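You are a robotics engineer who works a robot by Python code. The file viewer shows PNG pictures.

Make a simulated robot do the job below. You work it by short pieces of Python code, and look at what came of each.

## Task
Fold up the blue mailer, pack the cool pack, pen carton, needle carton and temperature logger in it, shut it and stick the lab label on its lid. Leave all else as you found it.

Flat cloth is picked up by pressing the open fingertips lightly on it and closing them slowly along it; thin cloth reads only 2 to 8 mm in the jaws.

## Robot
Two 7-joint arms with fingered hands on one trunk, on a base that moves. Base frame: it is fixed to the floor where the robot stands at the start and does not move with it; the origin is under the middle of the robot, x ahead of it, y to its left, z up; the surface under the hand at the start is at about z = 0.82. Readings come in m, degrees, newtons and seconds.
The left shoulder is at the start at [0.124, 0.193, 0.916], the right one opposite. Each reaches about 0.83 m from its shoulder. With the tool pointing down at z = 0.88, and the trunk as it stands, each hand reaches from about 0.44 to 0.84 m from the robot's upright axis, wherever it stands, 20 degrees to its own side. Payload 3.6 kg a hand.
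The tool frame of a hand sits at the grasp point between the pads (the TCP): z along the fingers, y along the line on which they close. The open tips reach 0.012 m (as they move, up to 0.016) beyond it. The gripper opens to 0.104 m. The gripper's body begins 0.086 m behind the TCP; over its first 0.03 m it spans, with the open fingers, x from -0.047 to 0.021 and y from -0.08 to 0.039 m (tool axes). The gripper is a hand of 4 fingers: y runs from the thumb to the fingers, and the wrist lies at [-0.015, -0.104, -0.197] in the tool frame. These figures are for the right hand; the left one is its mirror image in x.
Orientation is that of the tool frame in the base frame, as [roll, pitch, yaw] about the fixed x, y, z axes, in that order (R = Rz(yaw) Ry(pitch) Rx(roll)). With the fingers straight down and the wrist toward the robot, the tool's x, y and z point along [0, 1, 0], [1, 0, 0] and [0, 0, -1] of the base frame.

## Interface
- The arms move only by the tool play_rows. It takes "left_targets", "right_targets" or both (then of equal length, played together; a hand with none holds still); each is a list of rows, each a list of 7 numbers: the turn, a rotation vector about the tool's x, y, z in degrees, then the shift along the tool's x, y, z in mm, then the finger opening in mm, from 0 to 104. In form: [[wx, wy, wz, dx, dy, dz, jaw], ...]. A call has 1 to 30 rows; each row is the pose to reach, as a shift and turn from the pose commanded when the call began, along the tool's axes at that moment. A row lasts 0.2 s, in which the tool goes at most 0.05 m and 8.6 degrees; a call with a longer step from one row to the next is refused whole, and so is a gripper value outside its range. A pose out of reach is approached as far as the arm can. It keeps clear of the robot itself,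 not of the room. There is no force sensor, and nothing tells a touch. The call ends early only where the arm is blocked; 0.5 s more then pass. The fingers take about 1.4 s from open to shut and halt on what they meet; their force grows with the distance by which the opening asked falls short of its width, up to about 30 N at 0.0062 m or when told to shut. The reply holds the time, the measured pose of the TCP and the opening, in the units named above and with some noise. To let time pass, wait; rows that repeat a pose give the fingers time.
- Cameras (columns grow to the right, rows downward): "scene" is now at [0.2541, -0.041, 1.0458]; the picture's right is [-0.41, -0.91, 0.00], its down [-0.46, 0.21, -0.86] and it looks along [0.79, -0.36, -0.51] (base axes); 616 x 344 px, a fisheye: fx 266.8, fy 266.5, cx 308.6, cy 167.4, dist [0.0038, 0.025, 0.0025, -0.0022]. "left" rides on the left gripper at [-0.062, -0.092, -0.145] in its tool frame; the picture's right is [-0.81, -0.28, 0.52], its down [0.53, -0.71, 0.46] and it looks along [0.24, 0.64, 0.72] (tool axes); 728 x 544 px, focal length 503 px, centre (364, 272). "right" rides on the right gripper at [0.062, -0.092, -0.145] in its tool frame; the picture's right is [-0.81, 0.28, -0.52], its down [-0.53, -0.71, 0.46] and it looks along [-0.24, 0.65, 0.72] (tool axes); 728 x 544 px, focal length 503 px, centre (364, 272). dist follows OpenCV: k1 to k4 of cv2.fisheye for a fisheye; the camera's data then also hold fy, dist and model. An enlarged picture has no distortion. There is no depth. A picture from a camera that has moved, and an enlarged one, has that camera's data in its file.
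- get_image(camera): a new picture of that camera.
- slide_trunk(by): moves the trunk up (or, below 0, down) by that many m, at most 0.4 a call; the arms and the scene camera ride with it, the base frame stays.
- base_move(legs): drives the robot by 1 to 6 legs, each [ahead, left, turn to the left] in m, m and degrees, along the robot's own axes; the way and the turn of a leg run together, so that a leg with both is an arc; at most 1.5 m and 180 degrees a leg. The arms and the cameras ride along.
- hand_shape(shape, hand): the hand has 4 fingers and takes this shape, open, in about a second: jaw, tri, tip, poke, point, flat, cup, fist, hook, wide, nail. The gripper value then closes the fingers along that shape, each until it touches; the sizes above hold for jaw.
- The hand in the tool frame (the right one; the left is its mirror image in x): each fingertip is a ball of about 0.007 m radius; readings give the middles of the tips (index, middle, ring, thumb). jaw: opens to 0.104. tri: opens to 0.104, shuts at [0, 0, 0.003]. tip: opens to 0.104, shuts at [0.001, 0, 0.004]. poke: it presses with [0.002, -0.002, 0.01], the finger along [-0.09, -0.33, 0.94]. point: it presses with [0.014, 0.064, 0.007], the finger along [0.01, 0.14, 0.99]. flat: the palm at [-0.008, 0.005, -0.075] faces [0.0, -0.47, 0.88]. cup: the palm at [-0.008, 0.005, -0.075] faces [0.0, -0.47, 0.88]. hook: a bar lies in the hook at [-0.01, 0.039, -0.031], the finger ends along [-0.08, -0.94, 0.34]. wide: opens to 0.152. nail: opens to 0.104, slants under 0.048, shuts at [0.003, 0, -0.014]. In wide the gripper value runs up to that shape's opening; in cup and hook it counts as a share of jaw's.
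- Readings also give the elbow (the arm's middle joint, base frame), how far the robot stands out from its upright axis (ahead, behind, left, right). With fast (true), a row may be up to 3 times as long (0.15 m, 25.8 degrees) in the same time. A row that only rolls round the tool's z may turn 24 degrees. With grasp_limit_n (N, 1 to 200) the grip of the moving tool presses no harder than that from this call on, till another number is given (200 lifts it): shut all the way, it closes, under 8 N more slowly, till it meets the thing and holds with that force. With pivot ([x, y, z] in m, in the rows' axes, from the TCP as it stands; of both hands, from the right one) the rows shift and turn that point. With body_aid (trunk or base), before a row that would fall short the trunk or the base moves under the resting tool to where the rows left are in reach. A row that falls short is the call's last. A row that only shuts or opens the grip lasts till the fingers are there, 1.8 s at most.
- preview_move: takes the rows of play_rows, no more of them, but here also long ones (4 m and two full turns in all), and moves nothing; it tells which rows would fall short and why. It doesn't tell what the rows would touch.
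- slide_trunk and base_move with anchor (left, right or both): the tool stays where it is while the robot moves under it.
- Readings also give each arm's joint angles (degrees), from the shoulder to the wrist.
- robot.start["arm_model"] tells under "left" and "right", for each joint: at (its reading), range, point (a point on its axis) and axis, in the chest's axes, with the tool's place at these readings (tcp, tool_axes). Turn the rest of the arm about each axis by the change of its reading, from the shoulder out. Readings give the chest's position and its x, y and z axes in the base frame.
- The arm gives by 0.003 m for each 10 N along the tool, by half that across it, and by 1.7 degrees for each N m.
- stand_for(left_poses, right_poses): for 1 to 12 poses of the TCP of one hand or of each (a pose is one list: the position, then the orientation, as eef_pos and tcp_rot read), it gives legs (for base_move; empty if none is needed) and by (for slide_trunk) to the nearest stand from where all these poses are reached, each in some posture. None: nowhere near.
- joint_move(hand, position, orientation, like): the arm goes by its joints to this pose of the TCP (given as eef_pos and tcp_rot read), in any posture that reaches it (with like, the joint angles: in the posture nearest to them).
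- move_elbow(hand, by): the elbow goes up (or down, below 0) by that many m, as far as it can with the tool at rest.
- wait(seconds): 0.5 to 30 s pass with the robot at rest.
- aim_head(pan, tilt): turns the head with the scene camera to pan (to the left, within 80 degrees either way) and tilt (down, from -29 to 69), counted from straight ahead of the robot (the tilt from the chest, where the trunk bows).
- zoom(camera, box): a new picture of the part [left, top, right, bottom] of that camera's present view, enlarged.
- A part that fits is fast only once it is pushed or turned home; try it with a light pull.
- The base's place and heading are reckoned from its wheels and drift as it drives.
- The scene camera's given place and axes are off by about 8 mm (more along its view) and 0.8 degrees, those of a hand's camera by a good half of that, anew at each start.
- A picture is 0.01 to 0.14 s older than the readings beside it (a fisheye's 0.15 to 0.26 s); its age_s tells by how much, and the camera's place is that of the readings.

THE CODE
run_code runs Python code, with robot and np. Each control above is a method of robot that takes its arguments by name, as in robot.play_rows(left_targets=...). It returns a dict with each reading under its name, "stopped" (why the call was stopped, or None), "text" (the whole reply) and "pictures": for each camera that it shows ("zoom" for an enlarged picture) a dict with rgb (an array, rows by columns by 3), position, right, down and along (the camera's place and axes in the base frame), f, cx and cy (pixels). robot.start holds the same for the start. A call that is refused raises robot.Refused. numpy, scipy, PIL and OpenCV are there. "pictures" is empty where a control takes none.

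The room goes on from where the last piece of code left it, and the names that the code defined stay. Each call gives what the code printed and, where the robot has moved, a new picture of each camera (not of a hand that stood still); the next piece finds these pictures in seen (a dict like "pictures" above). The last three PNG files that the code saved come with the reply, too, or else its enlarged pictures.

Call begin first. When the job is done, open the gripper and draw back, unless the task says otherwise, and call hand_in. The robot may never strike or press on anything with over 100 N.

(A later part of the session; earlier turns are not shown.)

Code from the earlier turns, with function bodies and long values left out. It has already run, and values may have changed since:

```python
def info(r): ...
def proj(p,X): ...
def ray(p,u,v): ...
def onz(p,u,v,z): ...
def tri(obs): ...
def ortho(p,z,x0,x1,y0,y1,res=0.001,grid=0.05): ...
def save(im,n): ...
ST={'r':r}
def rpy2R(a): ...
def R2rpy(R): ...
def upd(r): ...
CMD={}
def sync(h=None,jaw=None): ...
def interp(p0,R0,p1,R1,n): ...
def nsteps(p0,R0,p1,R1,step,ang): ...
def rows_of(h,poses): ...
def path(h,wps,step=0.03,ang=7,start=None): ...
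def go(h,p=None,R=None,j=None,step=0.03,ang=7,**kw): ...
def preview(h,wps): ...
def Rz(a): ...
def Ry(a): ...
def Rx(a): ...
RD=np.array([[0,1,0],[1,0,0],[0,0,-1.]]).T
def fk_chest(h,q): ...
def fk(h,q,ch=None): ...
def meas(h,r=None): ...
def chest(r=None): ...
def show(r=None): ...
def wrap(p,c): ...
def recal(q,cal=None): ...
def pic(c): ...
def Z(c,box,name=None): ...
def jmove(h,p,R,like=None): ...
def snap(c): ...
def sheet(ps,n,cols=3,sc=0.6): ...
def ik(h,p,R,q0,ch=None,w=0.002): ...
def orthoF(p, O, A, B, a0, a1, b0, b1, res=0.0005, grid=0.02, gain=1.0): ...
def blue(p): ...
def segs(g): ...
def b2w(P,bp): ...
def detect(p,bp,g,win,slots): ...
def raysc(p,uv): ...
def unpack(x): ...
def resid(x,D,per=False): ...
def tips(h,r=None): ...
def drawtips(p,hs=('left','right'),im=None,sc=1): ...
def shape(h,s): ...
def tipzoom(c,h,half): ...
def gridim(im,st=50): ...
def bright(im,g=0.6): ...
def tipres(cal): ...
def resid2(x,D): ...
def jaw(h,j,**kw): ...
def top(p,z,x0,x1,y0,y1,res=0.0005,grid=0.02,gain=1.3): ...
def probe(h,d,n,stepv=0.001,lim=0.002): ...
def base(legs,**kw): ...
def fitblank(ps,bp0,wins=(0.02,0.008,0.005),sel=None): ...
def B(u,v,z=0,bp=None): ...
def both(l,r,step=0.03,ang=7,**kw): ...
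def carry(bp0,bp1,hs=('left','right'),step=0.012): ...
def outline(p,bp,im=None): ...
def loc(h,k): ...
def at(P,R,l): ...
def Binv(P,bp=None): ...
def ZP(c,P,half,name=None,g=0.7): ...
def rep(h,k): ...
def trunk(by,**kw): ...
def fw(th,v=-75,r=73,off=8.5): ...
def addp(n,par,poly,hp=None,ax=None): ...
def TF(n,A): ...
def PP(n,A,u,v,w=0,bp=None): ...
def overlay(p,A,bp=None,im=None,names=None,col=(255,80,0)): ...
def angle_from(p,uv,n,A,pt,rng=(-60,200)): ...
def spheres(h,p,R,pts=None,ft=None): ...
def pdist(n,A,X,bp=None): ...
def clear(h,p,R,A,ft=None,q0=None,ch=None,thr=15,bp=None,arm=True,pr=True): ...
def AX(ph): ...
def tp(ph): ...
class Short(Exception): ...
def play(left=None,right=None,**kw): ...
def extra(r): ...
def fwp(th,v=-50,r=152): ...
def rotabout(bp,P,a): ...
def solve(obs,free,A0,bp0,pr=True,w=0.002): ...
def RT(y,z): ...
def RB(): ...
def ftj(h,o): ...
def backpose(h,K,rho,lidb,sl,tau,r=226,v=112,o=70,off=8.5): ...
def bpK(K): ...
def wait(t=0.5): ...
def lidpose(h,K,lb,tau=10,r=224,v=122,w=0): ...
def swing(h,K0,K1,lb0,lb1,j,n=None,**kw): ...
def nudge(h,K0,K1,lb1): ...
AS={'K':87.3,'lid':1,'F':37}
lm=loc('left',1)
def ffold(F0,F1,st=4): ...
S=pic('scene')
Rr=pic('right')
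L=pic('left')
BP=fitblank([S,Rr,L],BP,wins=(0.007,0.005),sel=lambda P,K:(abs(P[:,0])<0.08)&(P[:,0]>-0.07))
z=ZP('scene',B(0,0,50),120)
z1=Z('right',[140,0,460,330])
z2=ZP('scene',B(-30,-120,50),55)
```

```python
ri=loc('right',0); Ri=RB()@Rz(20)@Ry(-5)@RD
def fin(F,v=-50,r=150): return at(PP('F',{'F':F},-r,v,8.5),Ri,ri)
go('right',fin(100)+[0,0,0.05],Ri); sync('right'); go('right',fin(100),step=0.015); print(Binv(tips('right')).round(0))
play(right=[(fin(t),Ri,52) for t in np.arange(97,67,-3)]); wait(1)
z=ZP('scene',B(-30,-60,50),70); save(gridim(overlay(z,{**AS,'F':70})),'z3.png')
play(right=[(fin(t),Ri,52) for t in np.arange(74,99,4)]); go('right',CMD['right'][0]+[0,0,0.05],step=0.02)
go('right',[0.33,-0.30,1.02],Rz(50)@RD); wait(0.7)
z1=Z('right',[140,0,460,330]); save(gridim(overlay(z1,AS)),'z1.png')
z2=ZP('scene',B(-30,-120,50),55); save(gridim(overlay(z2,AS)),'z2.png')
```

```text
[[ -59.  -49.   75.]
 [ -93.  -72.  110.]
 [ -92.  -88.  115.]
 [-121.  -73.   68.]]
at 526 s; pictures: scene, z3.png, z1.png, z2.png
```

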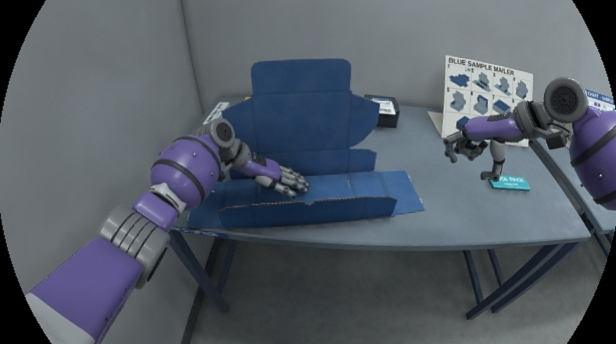

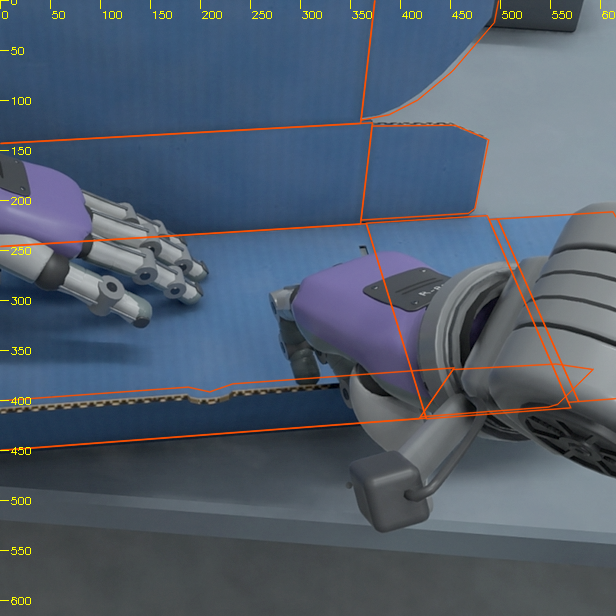

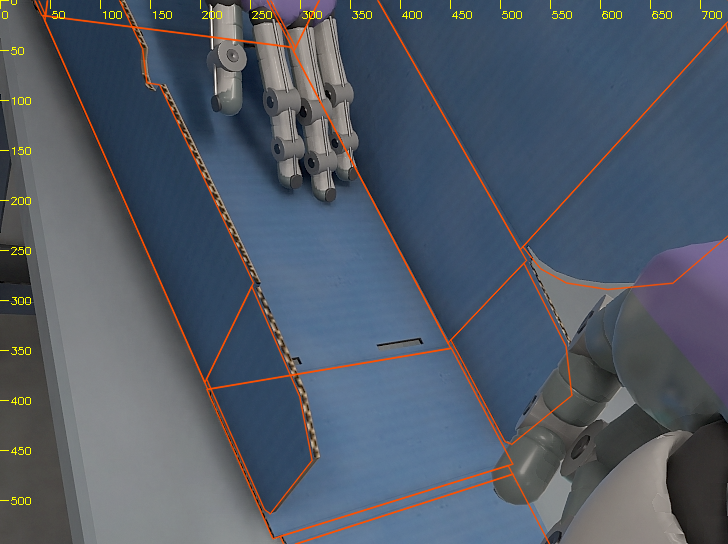

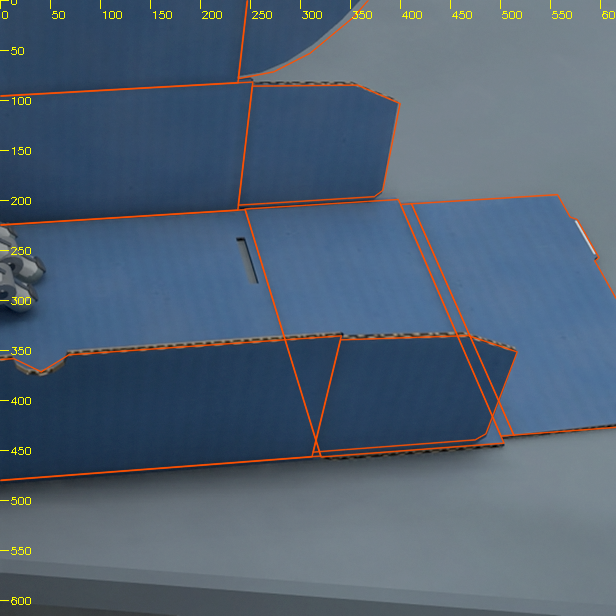

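```python
AS['F']=88.5
go('left',CMD['left'][0]+[0,0,0.015],step=0.005); go('left',CMD['left'][0]+[-0.03,0.03,0.10],step=0.02); go('left',[0.27,0.26,1.0],step=0.03)
go('right',[0.28,-0.32,1.02])
shape('right','point')
base([[0.12,-0.03,0]])
upd(robot.aim_head(pan=5,tilt=50)); wait(0.7)
S=pic('scene'); BP=fitblank([S],BP,wins=(0.01,0.007,0.005),sel=lambda P,K:(abs(P[:,0])<0.08))
ri=loc('right',0); print(ST['r']['right_fingertips'])
def earpose(h,ear,th,yaw,tilt=15,r=184,zz=48,off=8.5,tip=None):
    s=1 if h=='left' else -1; sg=1 if ear[1]=='K' else -1
    R=RB()@Rz(-s*yaw)@Ry(-tilt)@RD; A={**AS,ear:th}
    return at(PP(ear,A,sg*(81.5+zz),s*r,-off),R,tip),R,A
for ear,yaw in (('eKR',80),('eFR',65)):
    for th in (-8,30,60,90,120):
        p,R,A=earpose('right',ear,th,yaw,tilt=30,tip=ri); print(ear,th,end=' ')
        if ear=='eFR': A['eKR']=86
        clear('right',p,R,A,ST['r']['right_fingertips'],thr=10)
RL=RB()@Rz(-75)@Ry(5)@RD; pL=at(B(25,-15,9),RL,lm); clear('left',pL,RL,AS,ST['r']['left_fingertips'],thr=15)
```

```text
robot [-0.0833 -0.0736  0.    ] 0.7999999999999998 None [0.554, 0.26, 0.511, 0.556]
fit [420.77  18.07  10.49] 27 0.16
[[0.0137, 0.0628, 0.0002], [-0.0091, -0.0073, -0.0575], [-0.0249, -0.0096, -0.063], [0.018, 0.0316, -0.0264]]
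eKR -8 ('q', [90, 15, -39, 11, 108, -82, -110], 'e 25 7.8', 'elb', [0.27, -0.32, 1.08]) {'f0/eKR': -5}
eKR 30 ('q', [88, 16, -37, 11, 107, -88, -111], 'e 8 2.7', 'elb', [0.27, -0.33, 1.07]) {'f0/eKR': 0}
eKR 60 ('q', [79, 22, -38, 33, 110, -85, -101], 'e 0 0.0', 'elb', [0.24, -0.36, 1.04]) {'f0/eKR': 0}
eKR 90 ('q', [73, 25, -39, 48, 111, -79, -93], 'e 0 0.0', 'elb', [0.21, -0.38, 1.01]) {'f0/eKR': 0}
eKR 120 ('q', [72, 23, -40, 51, 110, -76, -90], 'e 0 0.0', 'elb', [0.21, -0.37, 1.01]) {'f0/eKR': 0}
eFR -8 ('q', [36, 52, -25, 96, 118, -55, -81], 'e 0 0.0', 'elb', [0.05, -0.5, 1.0]) {'f0/eFR': 0}
eFR 30 ('q', [45, 48, -30, 88, 116, -58, -80], 'e 0 0.0', 'elb', [0.08, -0.48, 1.0]) {'f0/eFR': 0}
eFR 60 ('q', [51, 44, -33, 85, 113, -57, -78], 'e 0 0.0', 'elb', [0.11, -0.47, 0.99]) {'f0/eFR': 0}
eFR 90 ('q', [53, 41, -36, 85, 110, -54, -75], 'e 0 0.0', 'elb', [0.12, -0.45, 0.99]) {'f0/eFR': 0}
eFR 120 ('q', [53, 40, -39, 90, 107, -50, -70], 'e 0 0.0', 'elb', [0.12, -0.45, 0.98]) {'f0/eFR': 0}
('q', [51, 37, -28, 100, 64, -78, -36], 'e 0 0.0', 'elb', [0.11, 0.3, 0.97]) {'f0/base': 5, 'f1/base': -2, 'f2/base': 5, 'f0/table': 8, 'f1/table': 1, 'f2/table': 8}
at 537 s; pictures: scene, right, left
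```

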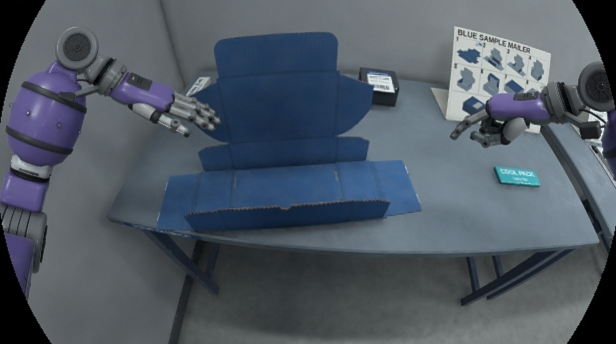

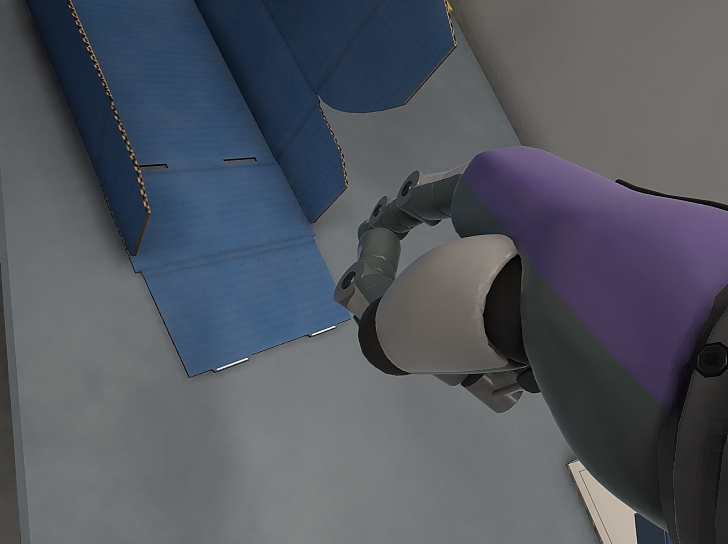

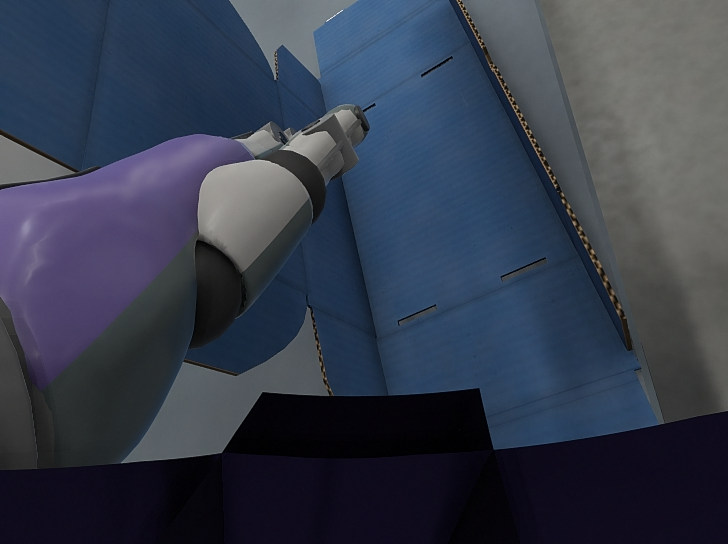

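```python
go('left',[0.36,0.30,1.0],Rz(-20)@RD); shape('left','point'); wait(0.7)
li,ri=loc('left',0),loc('right',0)
RL=RB()@Rz(-15)@Ry(-12)@RD; RR=RB()@Rz(0)@Ry(-12)@RD
clear('left',at(B(90,255,7),RL,li),RL,AS,ST['r']['left_fingertips'],thr=20); clear('right',at(B(90,-255,7),RR,ri),RR,AS,ST['r']['right_fingertips'],thr=20)
both((at(B(92,258,130),RL,li),RL),(at(B(92,-258,130),RR,ri),RR))
both((at(B(92,255,30),RL,li),RL),(at(B(92,-255,30),RR,ri),RR)); sync()
both((at(B(92,255,12),RL,li),RL),(at(B(92,-255,12),RR,ri),RR),step=0.012)
for zz in (7,4.5):
    both((at(B(92,255,zz),RL,li),RL),(at(B(92,-255,zz),RR,ri),RR)); rep('left',0); rep('right',0)
both((at(B(83,255,4.5),RL,li),RL),(at(B(83,-255,4.5),RR,ri),RR),step=0.004)
BT=np.array([0.354,-0.01,BP[2],0.0])
b1=BP+(BT-BP)/2
carry(BP,b1,step=0.006); rep('left',0); rep('right',0); wait(0.5)
z=ZP('scene',B(0,0,50),170); save(overlay(z,AS,b1),'z1.png')
```

```text
('q', [18, 40, 9, 105, 43, -51, -3], 'e 0 0.0', 'elb', [-0.03, 0.32, 0.96]) {'f0/IL': 5, 'th/IL': 17, 'f0/table': 0, 'th/table': 20}
('q', [50, 36, -36, 100, 20, -54, 31], 'e 0 0.0', 'elb', [0.11, -0.43, 0.97]) {'f0/IR': 5, 'th/IR': 17, 'f0/table': 0, 'th/table': 20}
tip [ 92.9 256.1   8.4] err [0.7 0.8 1.4] [-0.0136  0.0635  0.0006]
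tip [  91.1 -256.3    8.1] err [-0.8 -1.4  1.1] [0.0137 0.0628 0.0002]
tip [ 90.2 257.    7.7] err [-1.  2.  2.] [-0.0142  0.0629 -0.0006]
tip [  91.8 -255.4    7.5] err [-1.2 -0.9  2.2] [ 0.0141  0.064  -0.0003]
tip [ 70.3 241.7   7.3] err [1.9 2.6 2.2] [-0.014   0.0614 -0.0001]
tip [  23.1 -268.9    7.4] err [-0.7 -0.1  2.4] [ 0.0142  0.0627 -0.0001]
at 551 s; pictures: scene, right, left, z1.png
```

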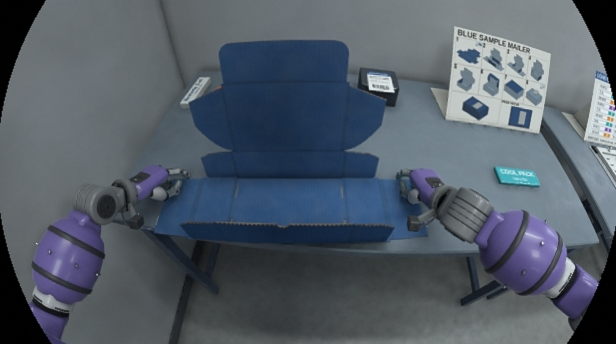

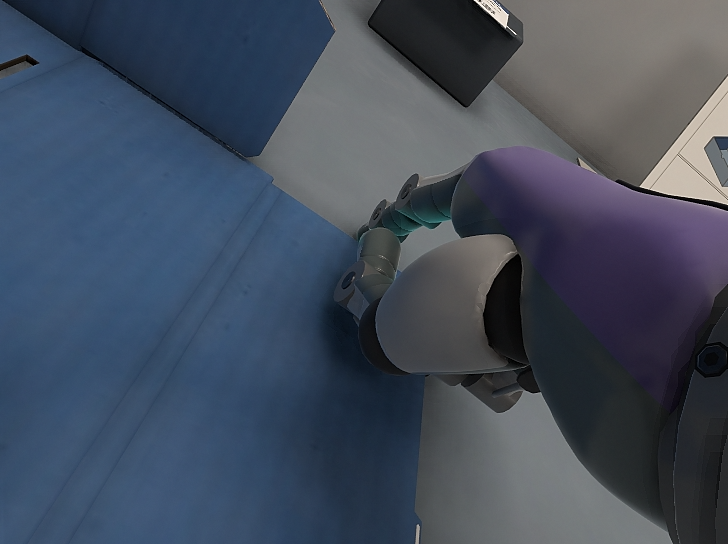

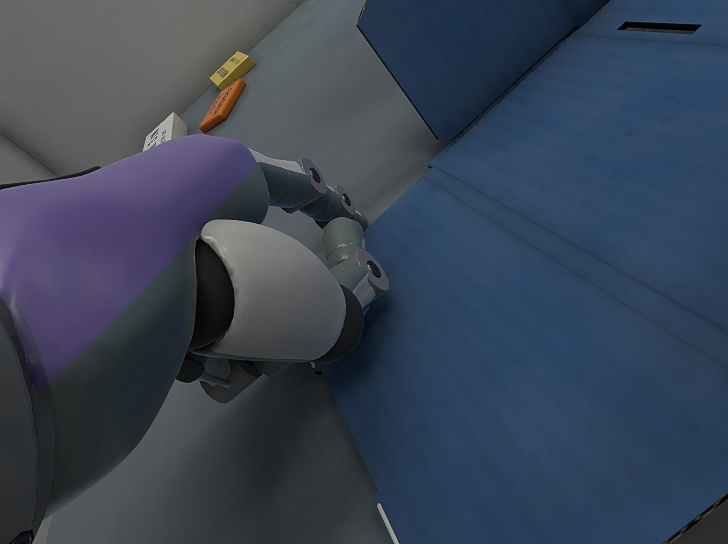

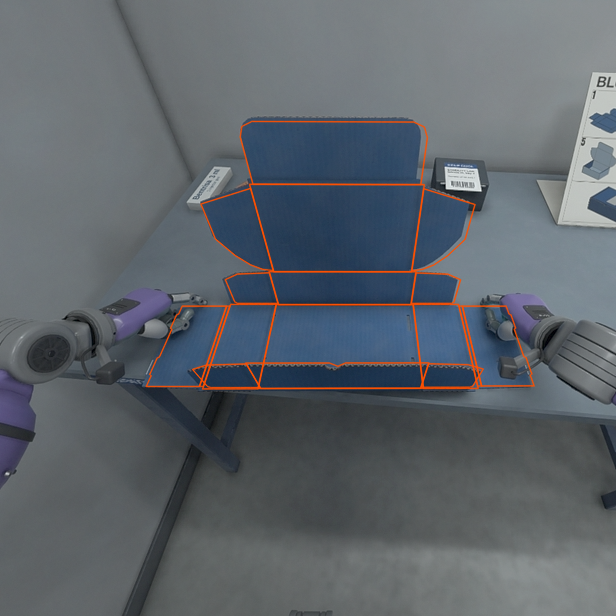

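```python
carry(b1,BT,step=0.006)
both((CMD['left'][0]+[0.006,0.0,0.0],),(CMD['right'][0]+[0.006,0,0.0],))
both((CMD['left'][0]+[0,0.02,0.12],),(CMD['right'][0]+[0,-0.05,0.12],)); wait(0.7)
upd(robot.aim_head(pan=8,tilt=55)); wait(0.6)
S=pic('scene'); BP=fitblank([S],BT,wins=(0.015,0.007,0.005),sel=lambda P,K:(abs(P[:,0])<0.08))
z=ZP('scene',B(0,0,80),160); save(gridim(overlay(z,AS)),'z1.png'); show()
```

```text
fit [352.65   2.66   0.19] 28 0.24
left [0.3877 0.2945 0.9307] gap 0.0959 point err [1.3 0.2 0.3] [ 0.5 -0.2  0.1] elb [-0.024  0.384  1.024] q [17.7, 55.4, 15.8, 116.1, 62.0, -59.8, -2.5]
right [ 0.3823 -0.3287  0.9317] gap 0.0959 point err [ 0.7 -0.   1.6] [-0.3  0.1 -0. ] elb [ 0.049 -0.559  1.112] q [50.1, 75.1, -39.3, 135.3, 27.4, -63.9, 64.6]
at 557 s; pictures: scene, right, left, z1.png
```

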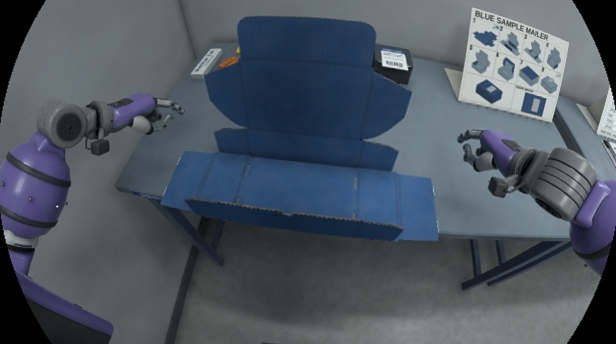

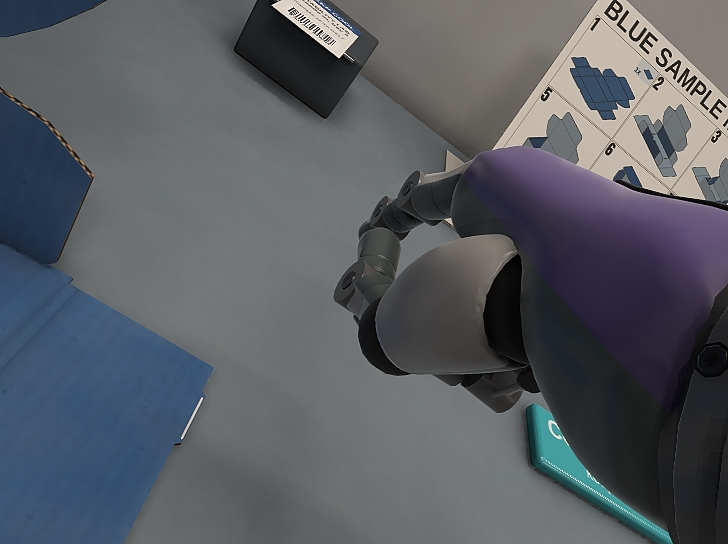

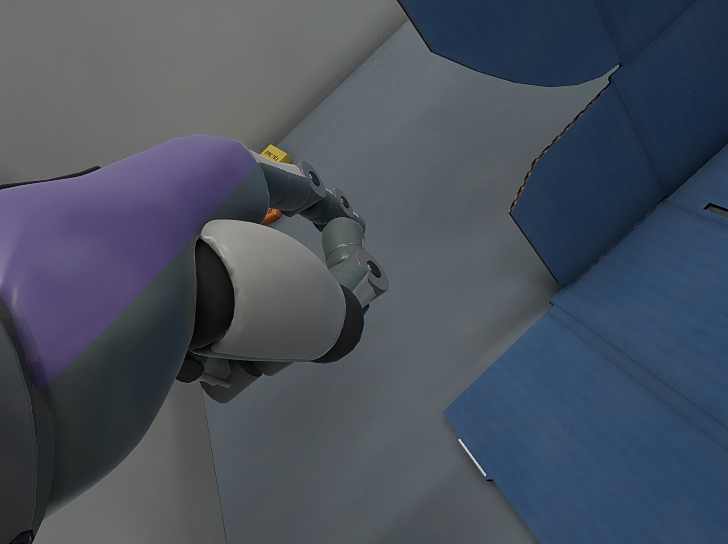

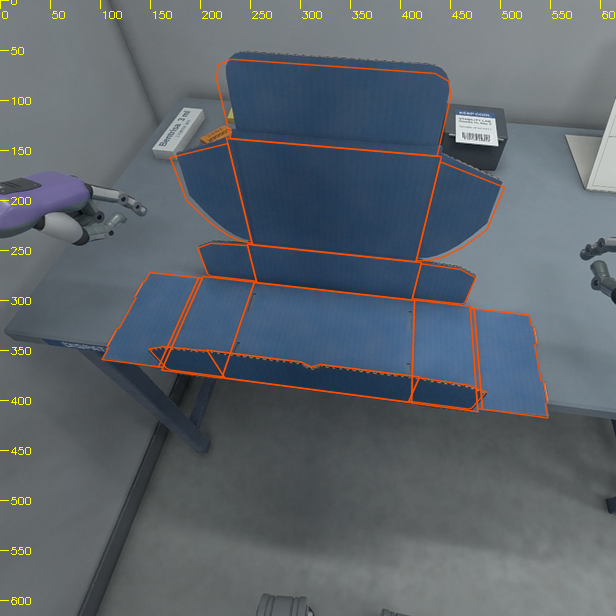

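```python
AS['K']=85.5; AS['lid']=0.5
def hold(h,u,v,yaw=75,tilt=5,press=-1,via=True):
    s=1 if h=='left' else -1; m=loc(h,1)
    R=RB()@Rz(-s*yaw)@Ry(tilt)@RD; p=at(B(u,v,9),R,m)
    clear(h,p,R,AS,ST['r'][h+'_fingertips'],thr=12)
    if via: go(h,p+RB()@np.array([-0.02,s*0.09,0.13]),R)
    go(h,p+RB()@np.array([0,s*0.0,0.045]),R); sync(h); go(h,p+[0,0,0.008],R,step=0.015)
    for zz in (5,press): go(h,at(B(u,v,zz),R,m))
    rep(h,1)
go('left',[0.36,0.30,1.0],Rz(-50)@RD); shape('left','flat'); wait(0.8)
hold('left',25,-15)
for th in (-12,30,120):
    p,R,A=earpose('right','eKR',th,80,tilt=30,tip=ri); clear('right',p,R,A,ST['r']['right_fingertips'],thr=10)
p,R,A=earpose('right','eKR',-14,80,tilt=30,tip=ri)
print(preview('right',[(p+[0,-0.06,0.05],R),(p+[0,-0.04,0],R),(p,R)]+[earpose('right','eKR',t,80,tilt=30,tip=ri)[:2] for t in (30,60,90,120)]))
```

```text
('q', [47, 42, -30, 109, 68, -78, -40], 'e 0 0.0', 'elb', [0.08, 0.32, 0.98]) {'f0/base': 2, 'f1/base': -1, 'f2/base': 4, 'f0/table': 5, 'f1/table': 2, 'f2/table': 7}
tip [ 27.8 -16.4   8.3] err [0.9 0.6 3.7] [ 0.0115  0.1084 -0.0219]
('q', [86, 47, -85, 61, -23, 57, 74], 'e 0 0.0', 'elb', [0.19, -0.47, 1.08]) {'f0/eKR': -7}
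('q', [82, 55, -83, 77, -25, 51, 76], 'e 0 0.0', 'elb', [0.15, -0.5, 1.08]) {'f0/eKR': -1}
('q', [42, 30, -17, 93, 94, -69, -70], 'e 0 0.0', 'elb', [0.09, -0.41, 0.94]) {'f0/eKR': 0}
every row is in reach
right fingertips at the last pose, as now bent (base frame): [[0.361, -0.152, 0.874], [0.354, -0.243, 0.888], [0.368, -0.254, 0.892], [0.344, -0.189, 0.881]]
at 566 s; pictures: scene, left
```

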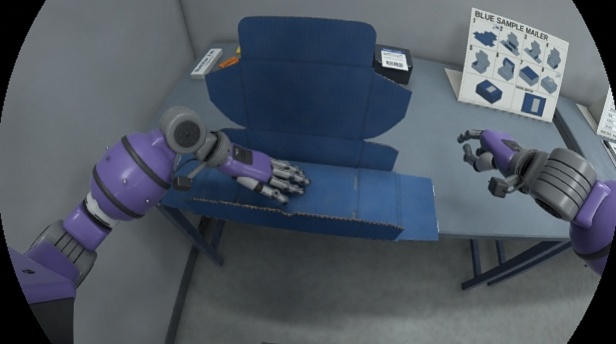

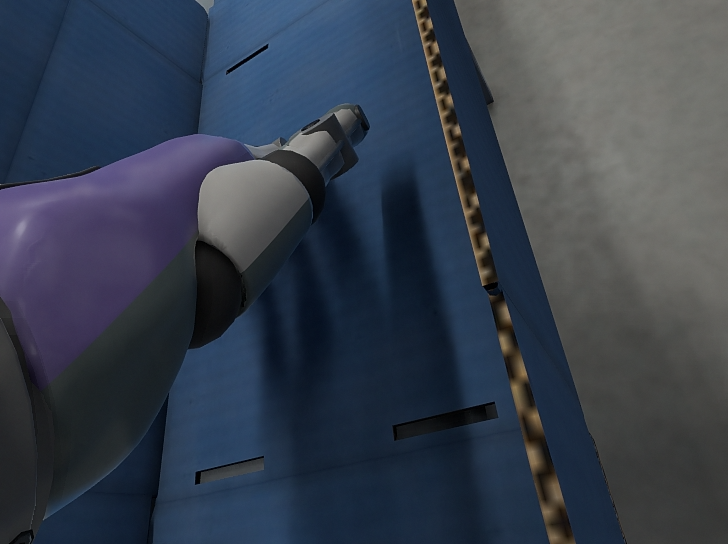

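```python
def earfold(h,ear,yaw,t0,t1,tback,approach=True,name='z1.png',tilt=30):
    s=1 if h=='left' else -1; tip=loc(h,0); v_=RB()[:,1]*s; j=CMD[h][2]
    f=lambda t: earpose(h,ear,t,yaw,tilt=tilt,tip=tip)[:2]
    if approach:
        p,R=f(t0); go(h,p+v_*0.07+[0,0,0.06],R); go(h,p+v_*0.04,R); sync(h); go(h,p,R,step=0.015)
    play(**{h:[(*f(t),j) for t in np.linspace(t0,t1,int(abs(t1-t0)/5)+2)[1:]]}); wait(1)
    z=ZP('scene',B(0,s*110,40),75); save(gridim(overlay(z,{**AS,ear:t1})),name)
    play(**{h:[(*f(t),j) for t in np.linspace(t1,tback,int(abs(t1-tback)/6)+2)[1:]]})
    go(h,CMD[h][0]+v_*0.05+[0,0,0.01],step=0.02); wait(0.6)
earfold('right','eKR',80,-14,120,66); show()
AS['eKR']=86
z=ZP('scene',B(0,-110,40),75); save(gridim(overlay(z,AS)),'z2.png'); Rr=pic('right'); save(gridim(overlay(Rr,AS)),'z3.png')
```

```text
left [0.3411 0.0864 0.8134] gap 0.0 flat err [ 1.7 -1.9  5.6] [-1.8 -0.9  0.2] elb [0.081 0.328 0.987] q [46.9, 43.9, -31.7, 108.1, 70.3, -73.7, -41.0]
right [ 0.3907 -0.2596  0.8517] gap 0.0002 point err [ 0.2 -1.1  0.5] [-0.4  0.1  0.1] elb [ 0.098 -0.51   1.033] q [54.1, 55.4, -40.9, 84.0, 129.0, -61.0, -88.4]
at 582 s; pictures: scene, right, z1.png, z2.png, z3.png
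```

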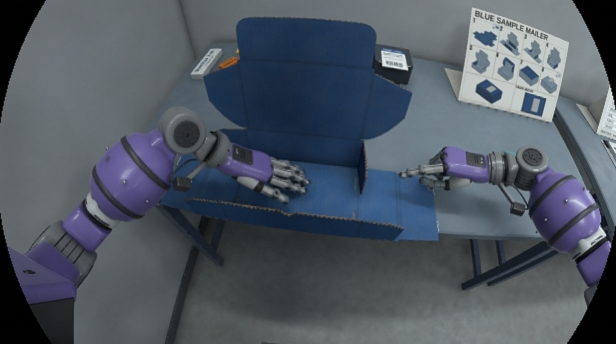

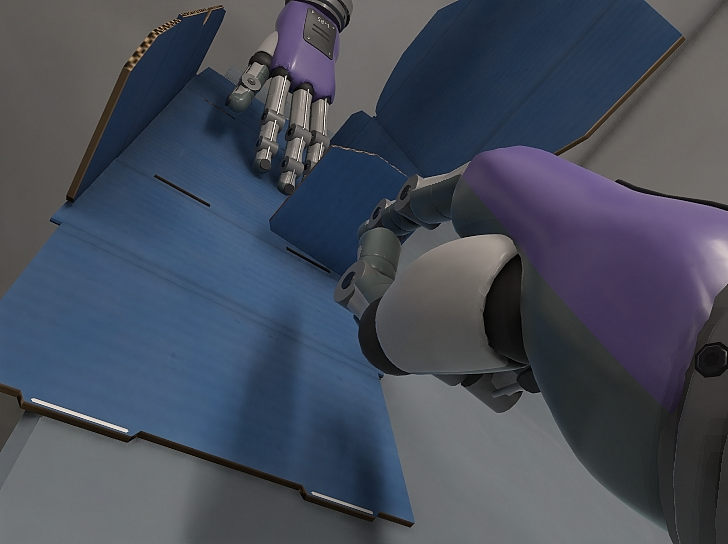

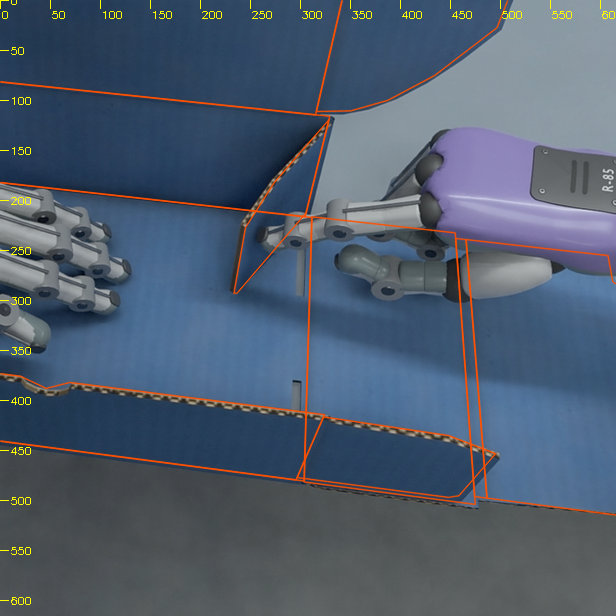

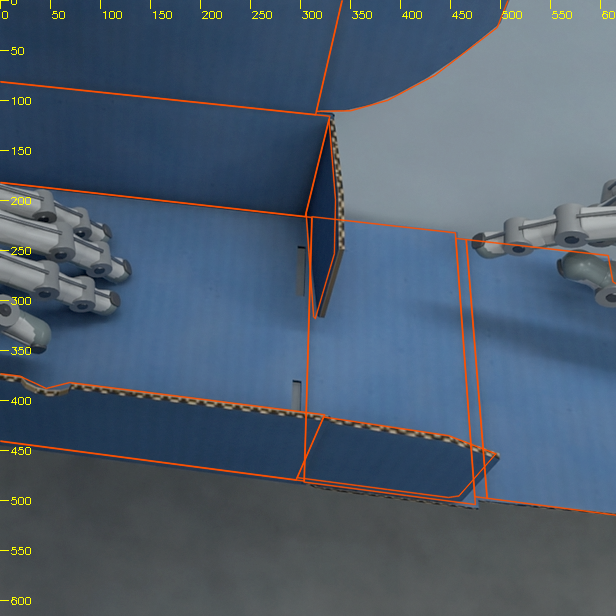

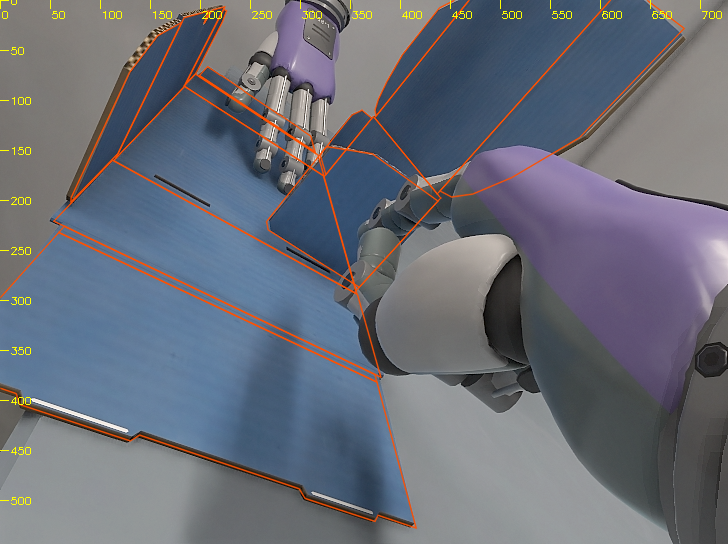

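```python
AS['eKR']=84
p,R,A=earpose('right','eFR',-12,70,tilt=30,tip=ri)
w=[(p+[0,-0.07,0.06],R),(p+[0,-0.04,0],R),(p,R)]+[earpose('right','eFR',t,70,tilt=30,tip=ri)[:2] for t in (30,60,90,120)]
t=preview('right',[(CMD['right'][0]+[0,-0.03,0.07],CMD['right'][1])]+w); print(t)
if t.startswith('every'):
    go('right',CMD['right'][0]+[0,-0.03,0.07])
    earfold('right','eFR',70,-12,120,66); show()
    AS['eFR']=84
    z=ZP('scene',B(0,-110,40),75); save(gridim(overlay(z,AS)),'z2.png'); Rr=pic('right'); save(gridim(overlay(Rr,AS)),'z3.png')
```

```text
every row is in reach
right fingertips at the last pose, as now bent (base frame): [[0.31, -0.144, 0.87], [0.287, -0.233, 0.884], [0.299, -0.246, 0.888], [0.286, -0.179, 0.877]]
left [0.3413 0.0873 0.8126] gap 0.0 flat err [ 1.9 -1.   4.8] [-1.8 -1.2  0.3] elb [0.077 0.325 0.983] q [46.7, 44.0, -31.6, 108.3, 70.2, -73.4, -41.1]
right [ 0.3176 -0.2588  0.8488] gap 0.0964 point err [-1.3 -0.1  0.3] [-0.2 -0.   0. ] elb [-0.015 -0.486  0.972] q [17.3, 45.1, -0.5, 106.8, 105.8, -61.6, -72.7]
at 598 s; pictures: scene, right, z1.png, z2.png, z3.png
```

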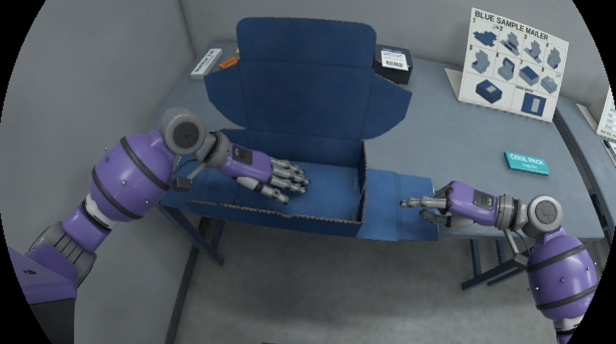

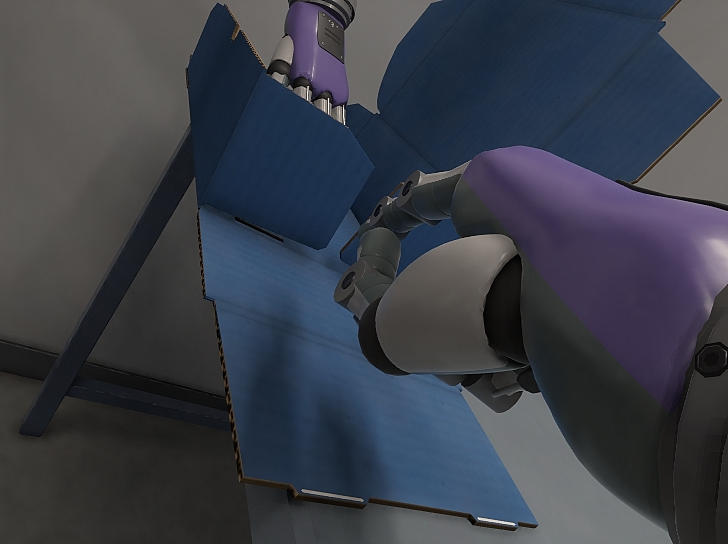

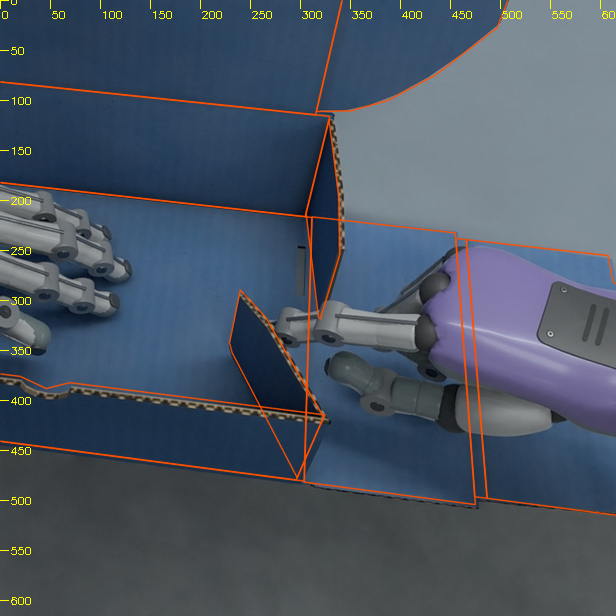

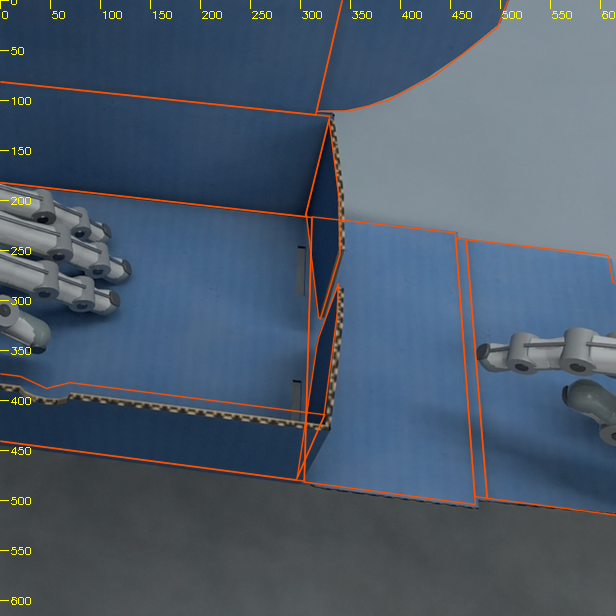

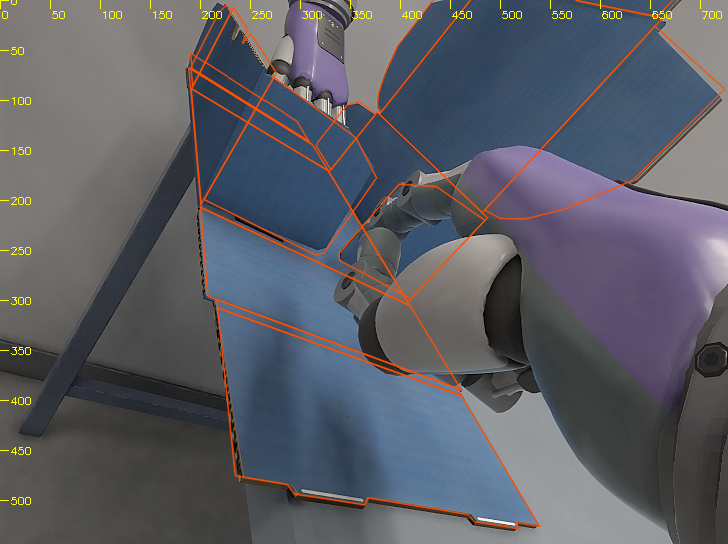

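```python
AS['F']=84
go('right',CMD['right'][0]+[0,-0.03,0.08]); go('right',[0.33,-0.32,0.96],Rz(40)@Ry(-15)@RD)
shape('right','nail'); jaw('right',52); wait(0.6); rt=loc('right',3)
def side1(h,S_,uu=-73,off=8.5,yaw=15,tip=None):
    s=1 if h=='left' else -1; n='S'+('L' if s>0 else 'R'); A={**AS,n:S_}
    R=RB()@Rx(s*0.65*max(S_,0))@Rz(-s*yaw)@Ry(-27)@RD
    return at(PP(n,A,uu,s*199,-off),R,loc(h,3) if tip is None else tip),R,A
for S_ in (0,20,40,60):
    p,R,A=side1('right',S_,tip=rt); clear('right',p,R,A,ST['r']['right_fingertips'],thr=10)
p,R,A=side1('right',0,uu=-105,off=15,tip=rt)
print(preview('right',[(p+[0,0,0.07],R),(p,R)]+[side1('right',t,tip=rt)[:2] for t in (0,20,40,60)]))
```

```text
('q', [-3, 2, -4, 132, 14, -40, -15], 'e 0 0.0', 'elb', [-0.14, -0.28, 0.91]) {'th/SR': -7, 'th/PR': 0, 'th/IR': 6}
('q', [-1, 2, -11, 137, -6, -49, -12], 'e 0 0.0', 'elb', [-0.13, -0.27, 0.9]) {'th/SR': -7, 'th/PR': 0, 'th/IR': 5}
('q', [5, 5, -24, 139, -26, -61, -7], 'e 0 0.0', 'elb', [-0.1, -0.28, 0.89]) {'f0/eFR': 9, 'th/SR': -7, 'th/PR': -1, 'th/IR': 5}
('q', [14, 7, -38, 136, -41, -74, -6], 'e 0 0.0', 'elb', [-0.06, -0.29, 0.89]) {'f0/eFR': -3, 'f1/eFR': 8, 'th/SR': -6, 'th/PR': -1, 'th/IR': 4}
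right hand would fall short: row 1, 2 (row 1: joint 4 at its end (1 is at the shoulder); short by 0.091 m and 16.0 degrees; another posture of the arm reaches the last pose; with body_aid the robot looks for a place from which the rows are in reach)
right fingertips at the last pose, as now bent (base frame): [[0.315, -0.185, 0.891], [0.269, -0.186, 0.916], [0.265, -0.195, 0.932], [0.253, -0.206, 0.877]]
at 604 s; pictures: scene, right
```

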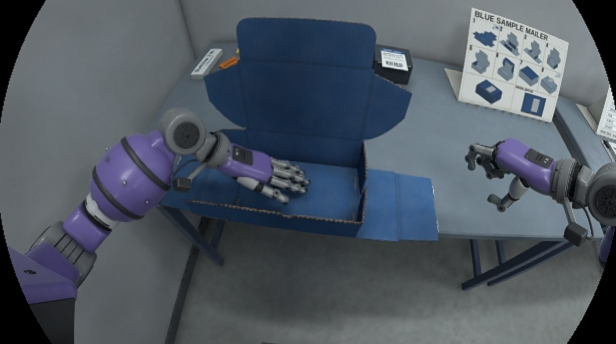

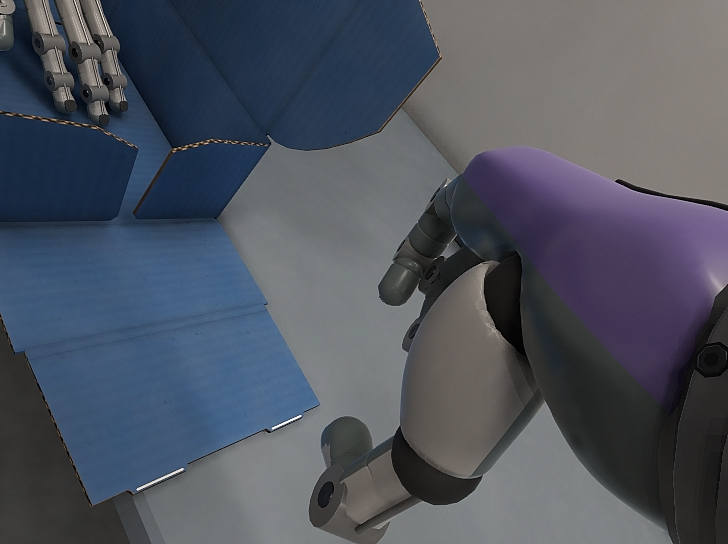

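```python
def side2(h,S_,phi,uu,off=8.5,yaw=70,tilt=27,r=285,tip=None):
    s=1 if h=='left' else -1; c_='L' if s>0 else 'R'; A={**AS,'S'+c_:S_,'P'+c_:phi/2,'I'+c_:phi/2}
    R=RB()@Rz(-s*yaw)@Ry(-tilt)@RD
    return at(PP('I'+c_,A,uu,s*r,-off),R,loc(h,3) if tip is None else tip),R,A
ph=lambda S_: 26*np.clip(S_/33,0,1)
for S_ in (0,20,40,60):
    p,R,A=side2('right',S_,ph(S_),-69,tip=rt); clear('right',p,R,A,ST['r']['right_fingertips'],thr=10)
p,R,A=side2('right',0,0,-78,off=15,r=315,tip=rt)
print(preview('right',[(p+[0,0,0.07],R),(p,R)]+[side2('right',t,ph(t),-69,tip=rt)[:2] for t in (0,20,40,60)]))
go('right',p+[0,0,0.07],R); go('right',p,R,step=0.02); sync('right')
go('right',*side2('right',0,0,-70,off=14,r=287,tip=rt)[:2],step=0.01); print(Binv(tips('right')).round(0)); wait(0.5)
z=ZP('scene',B(-50,-270,0),50,'z1.png')
```

```text
('q', [14, 39, 1, 108, 98, -64, -73], 'e 0 0.0', 'elb', [-0.04, -0.46, 0.95]) {'th/IR': -7, 'th/table': 8}
('q', [15, 46, 3, 120, 98, -62, -58], 'e 0 0.0', 'elb', [-0.03, -0.49, 0.98]) {'th/IR': -2}
('q', [23, 49, -3, 129, 93, -58, -42], 'e 0 0.0', 'elb', [0.0, -0.5, 0.99]) {'th/IR': 0}
('q', [33, 46, -11, 134, 83, -60, -28], 'e 0 0.0', 'elb', [0.04, -0.48, 0.98]) {'th/IR': 0}
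every row is in reach
right fingertips at the last pose, as now bent (base frame): [[0.283, -0.167, 0.995], [0.268, -0.215, 1.01], [0.279, -0.228, 1.016], [0.254, -0.219, 0.965]]
[[ -47. -233.   19.]
 [ -55. -282.   35.]
 [ -43. -294.   41.]
 [ -69. -290.   -9.]]
at 608 s; pictures: scene, right, z1.png
```

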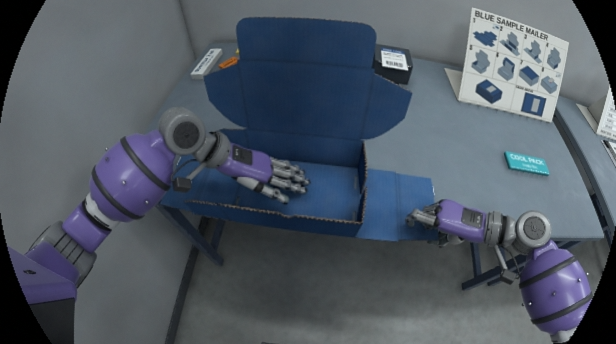

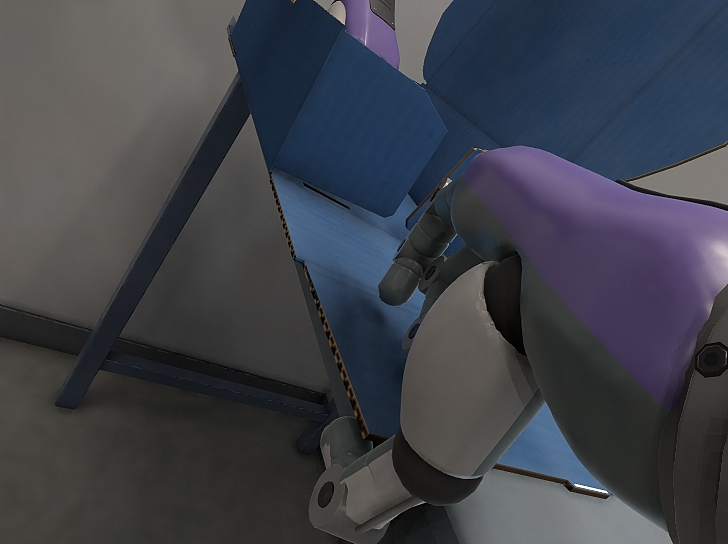

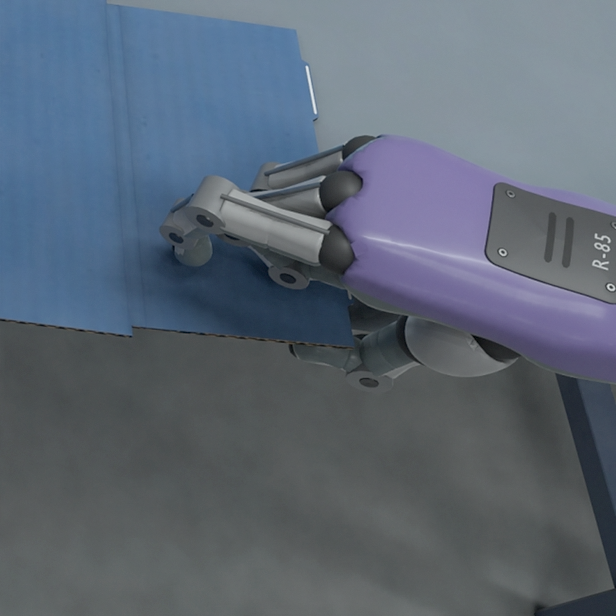

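```python
def s2(S_,uu,**kw): return (*side2('right',S_,ph(S_),uu,tip=rt,**kw)[:2],52)
go('right',*side2('right',0,0,-67,off=13,r=286,tip=rt)[:2])
play(right=[s2(t,-67+min(t,8)*0.8) for t in list(np.arange(0,10,1.5))+list(np.arange(11,55.1,3))]); wait(0.7); rep('right',3)
A=side2('right',53,ph(53),0,tip=rt)[2]
z=ZP('scene',B(0,-170,50),100); save(gridim(overlay(z,A)),'z1.png'); Rr=pic('right'); save(gridim(overlay(Rr,A)),'z2.png')
```

```text
tip [ -59.8 -201.6  142.1] err [ 1.9 -2.   2.7] [ 0.0019 -0.0342 -0.0121]
at 614 s; pictures: scene, right, z1.png, z2.png
```

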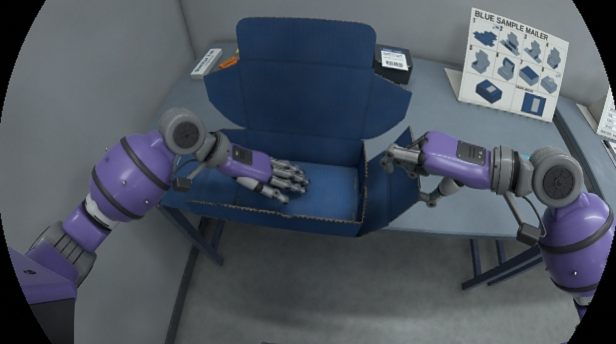

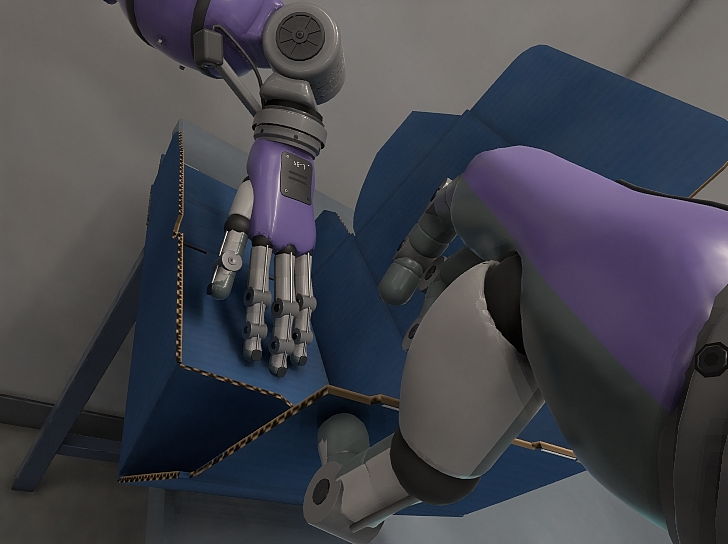

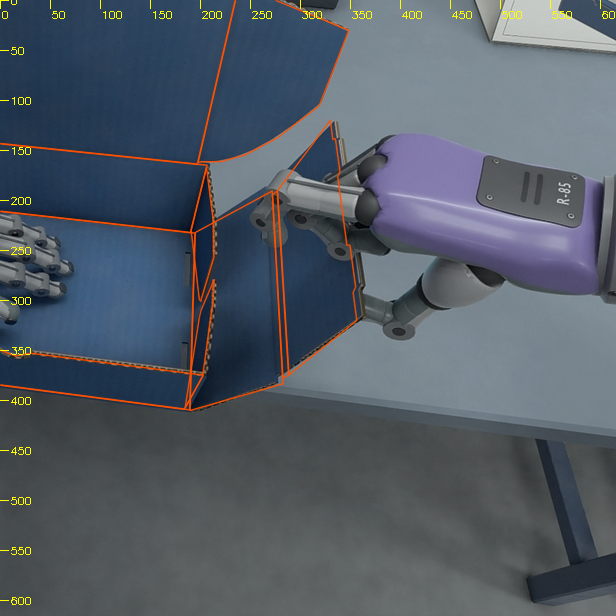

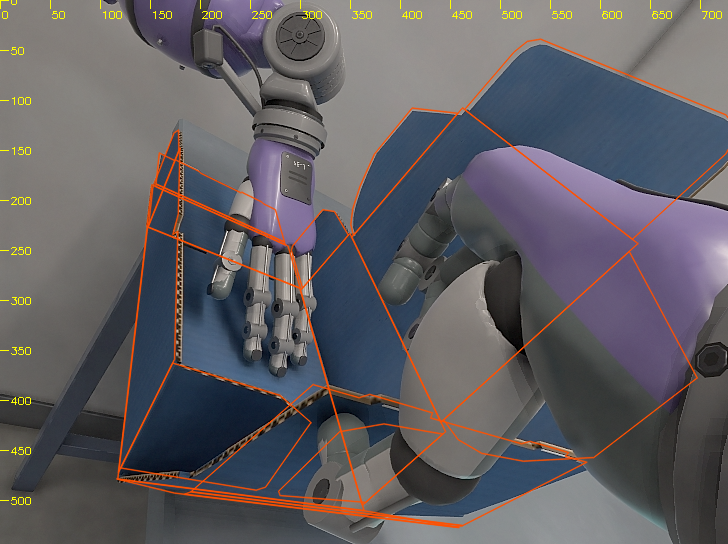

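```python
play(right=[(*side2('right',t,np.interp(t,[18,55],[0,26]),-60,tip=rt)[:2],52) for t in np.arange(52,17,-3.4)]); wait(0.7)
A={**AS,'SR':24,'PR':1.5,'IR':1.5}
z=ZP('scene',B(0,-170,50),100); save(gridim(overlay(z,A)),'z1.png'); Rr=pic('right'); save(gridim(overlay(Rr,A)),'z2.png')
```

```text
at 618 s; pictures: scene, right, z1.png, z2.png
```

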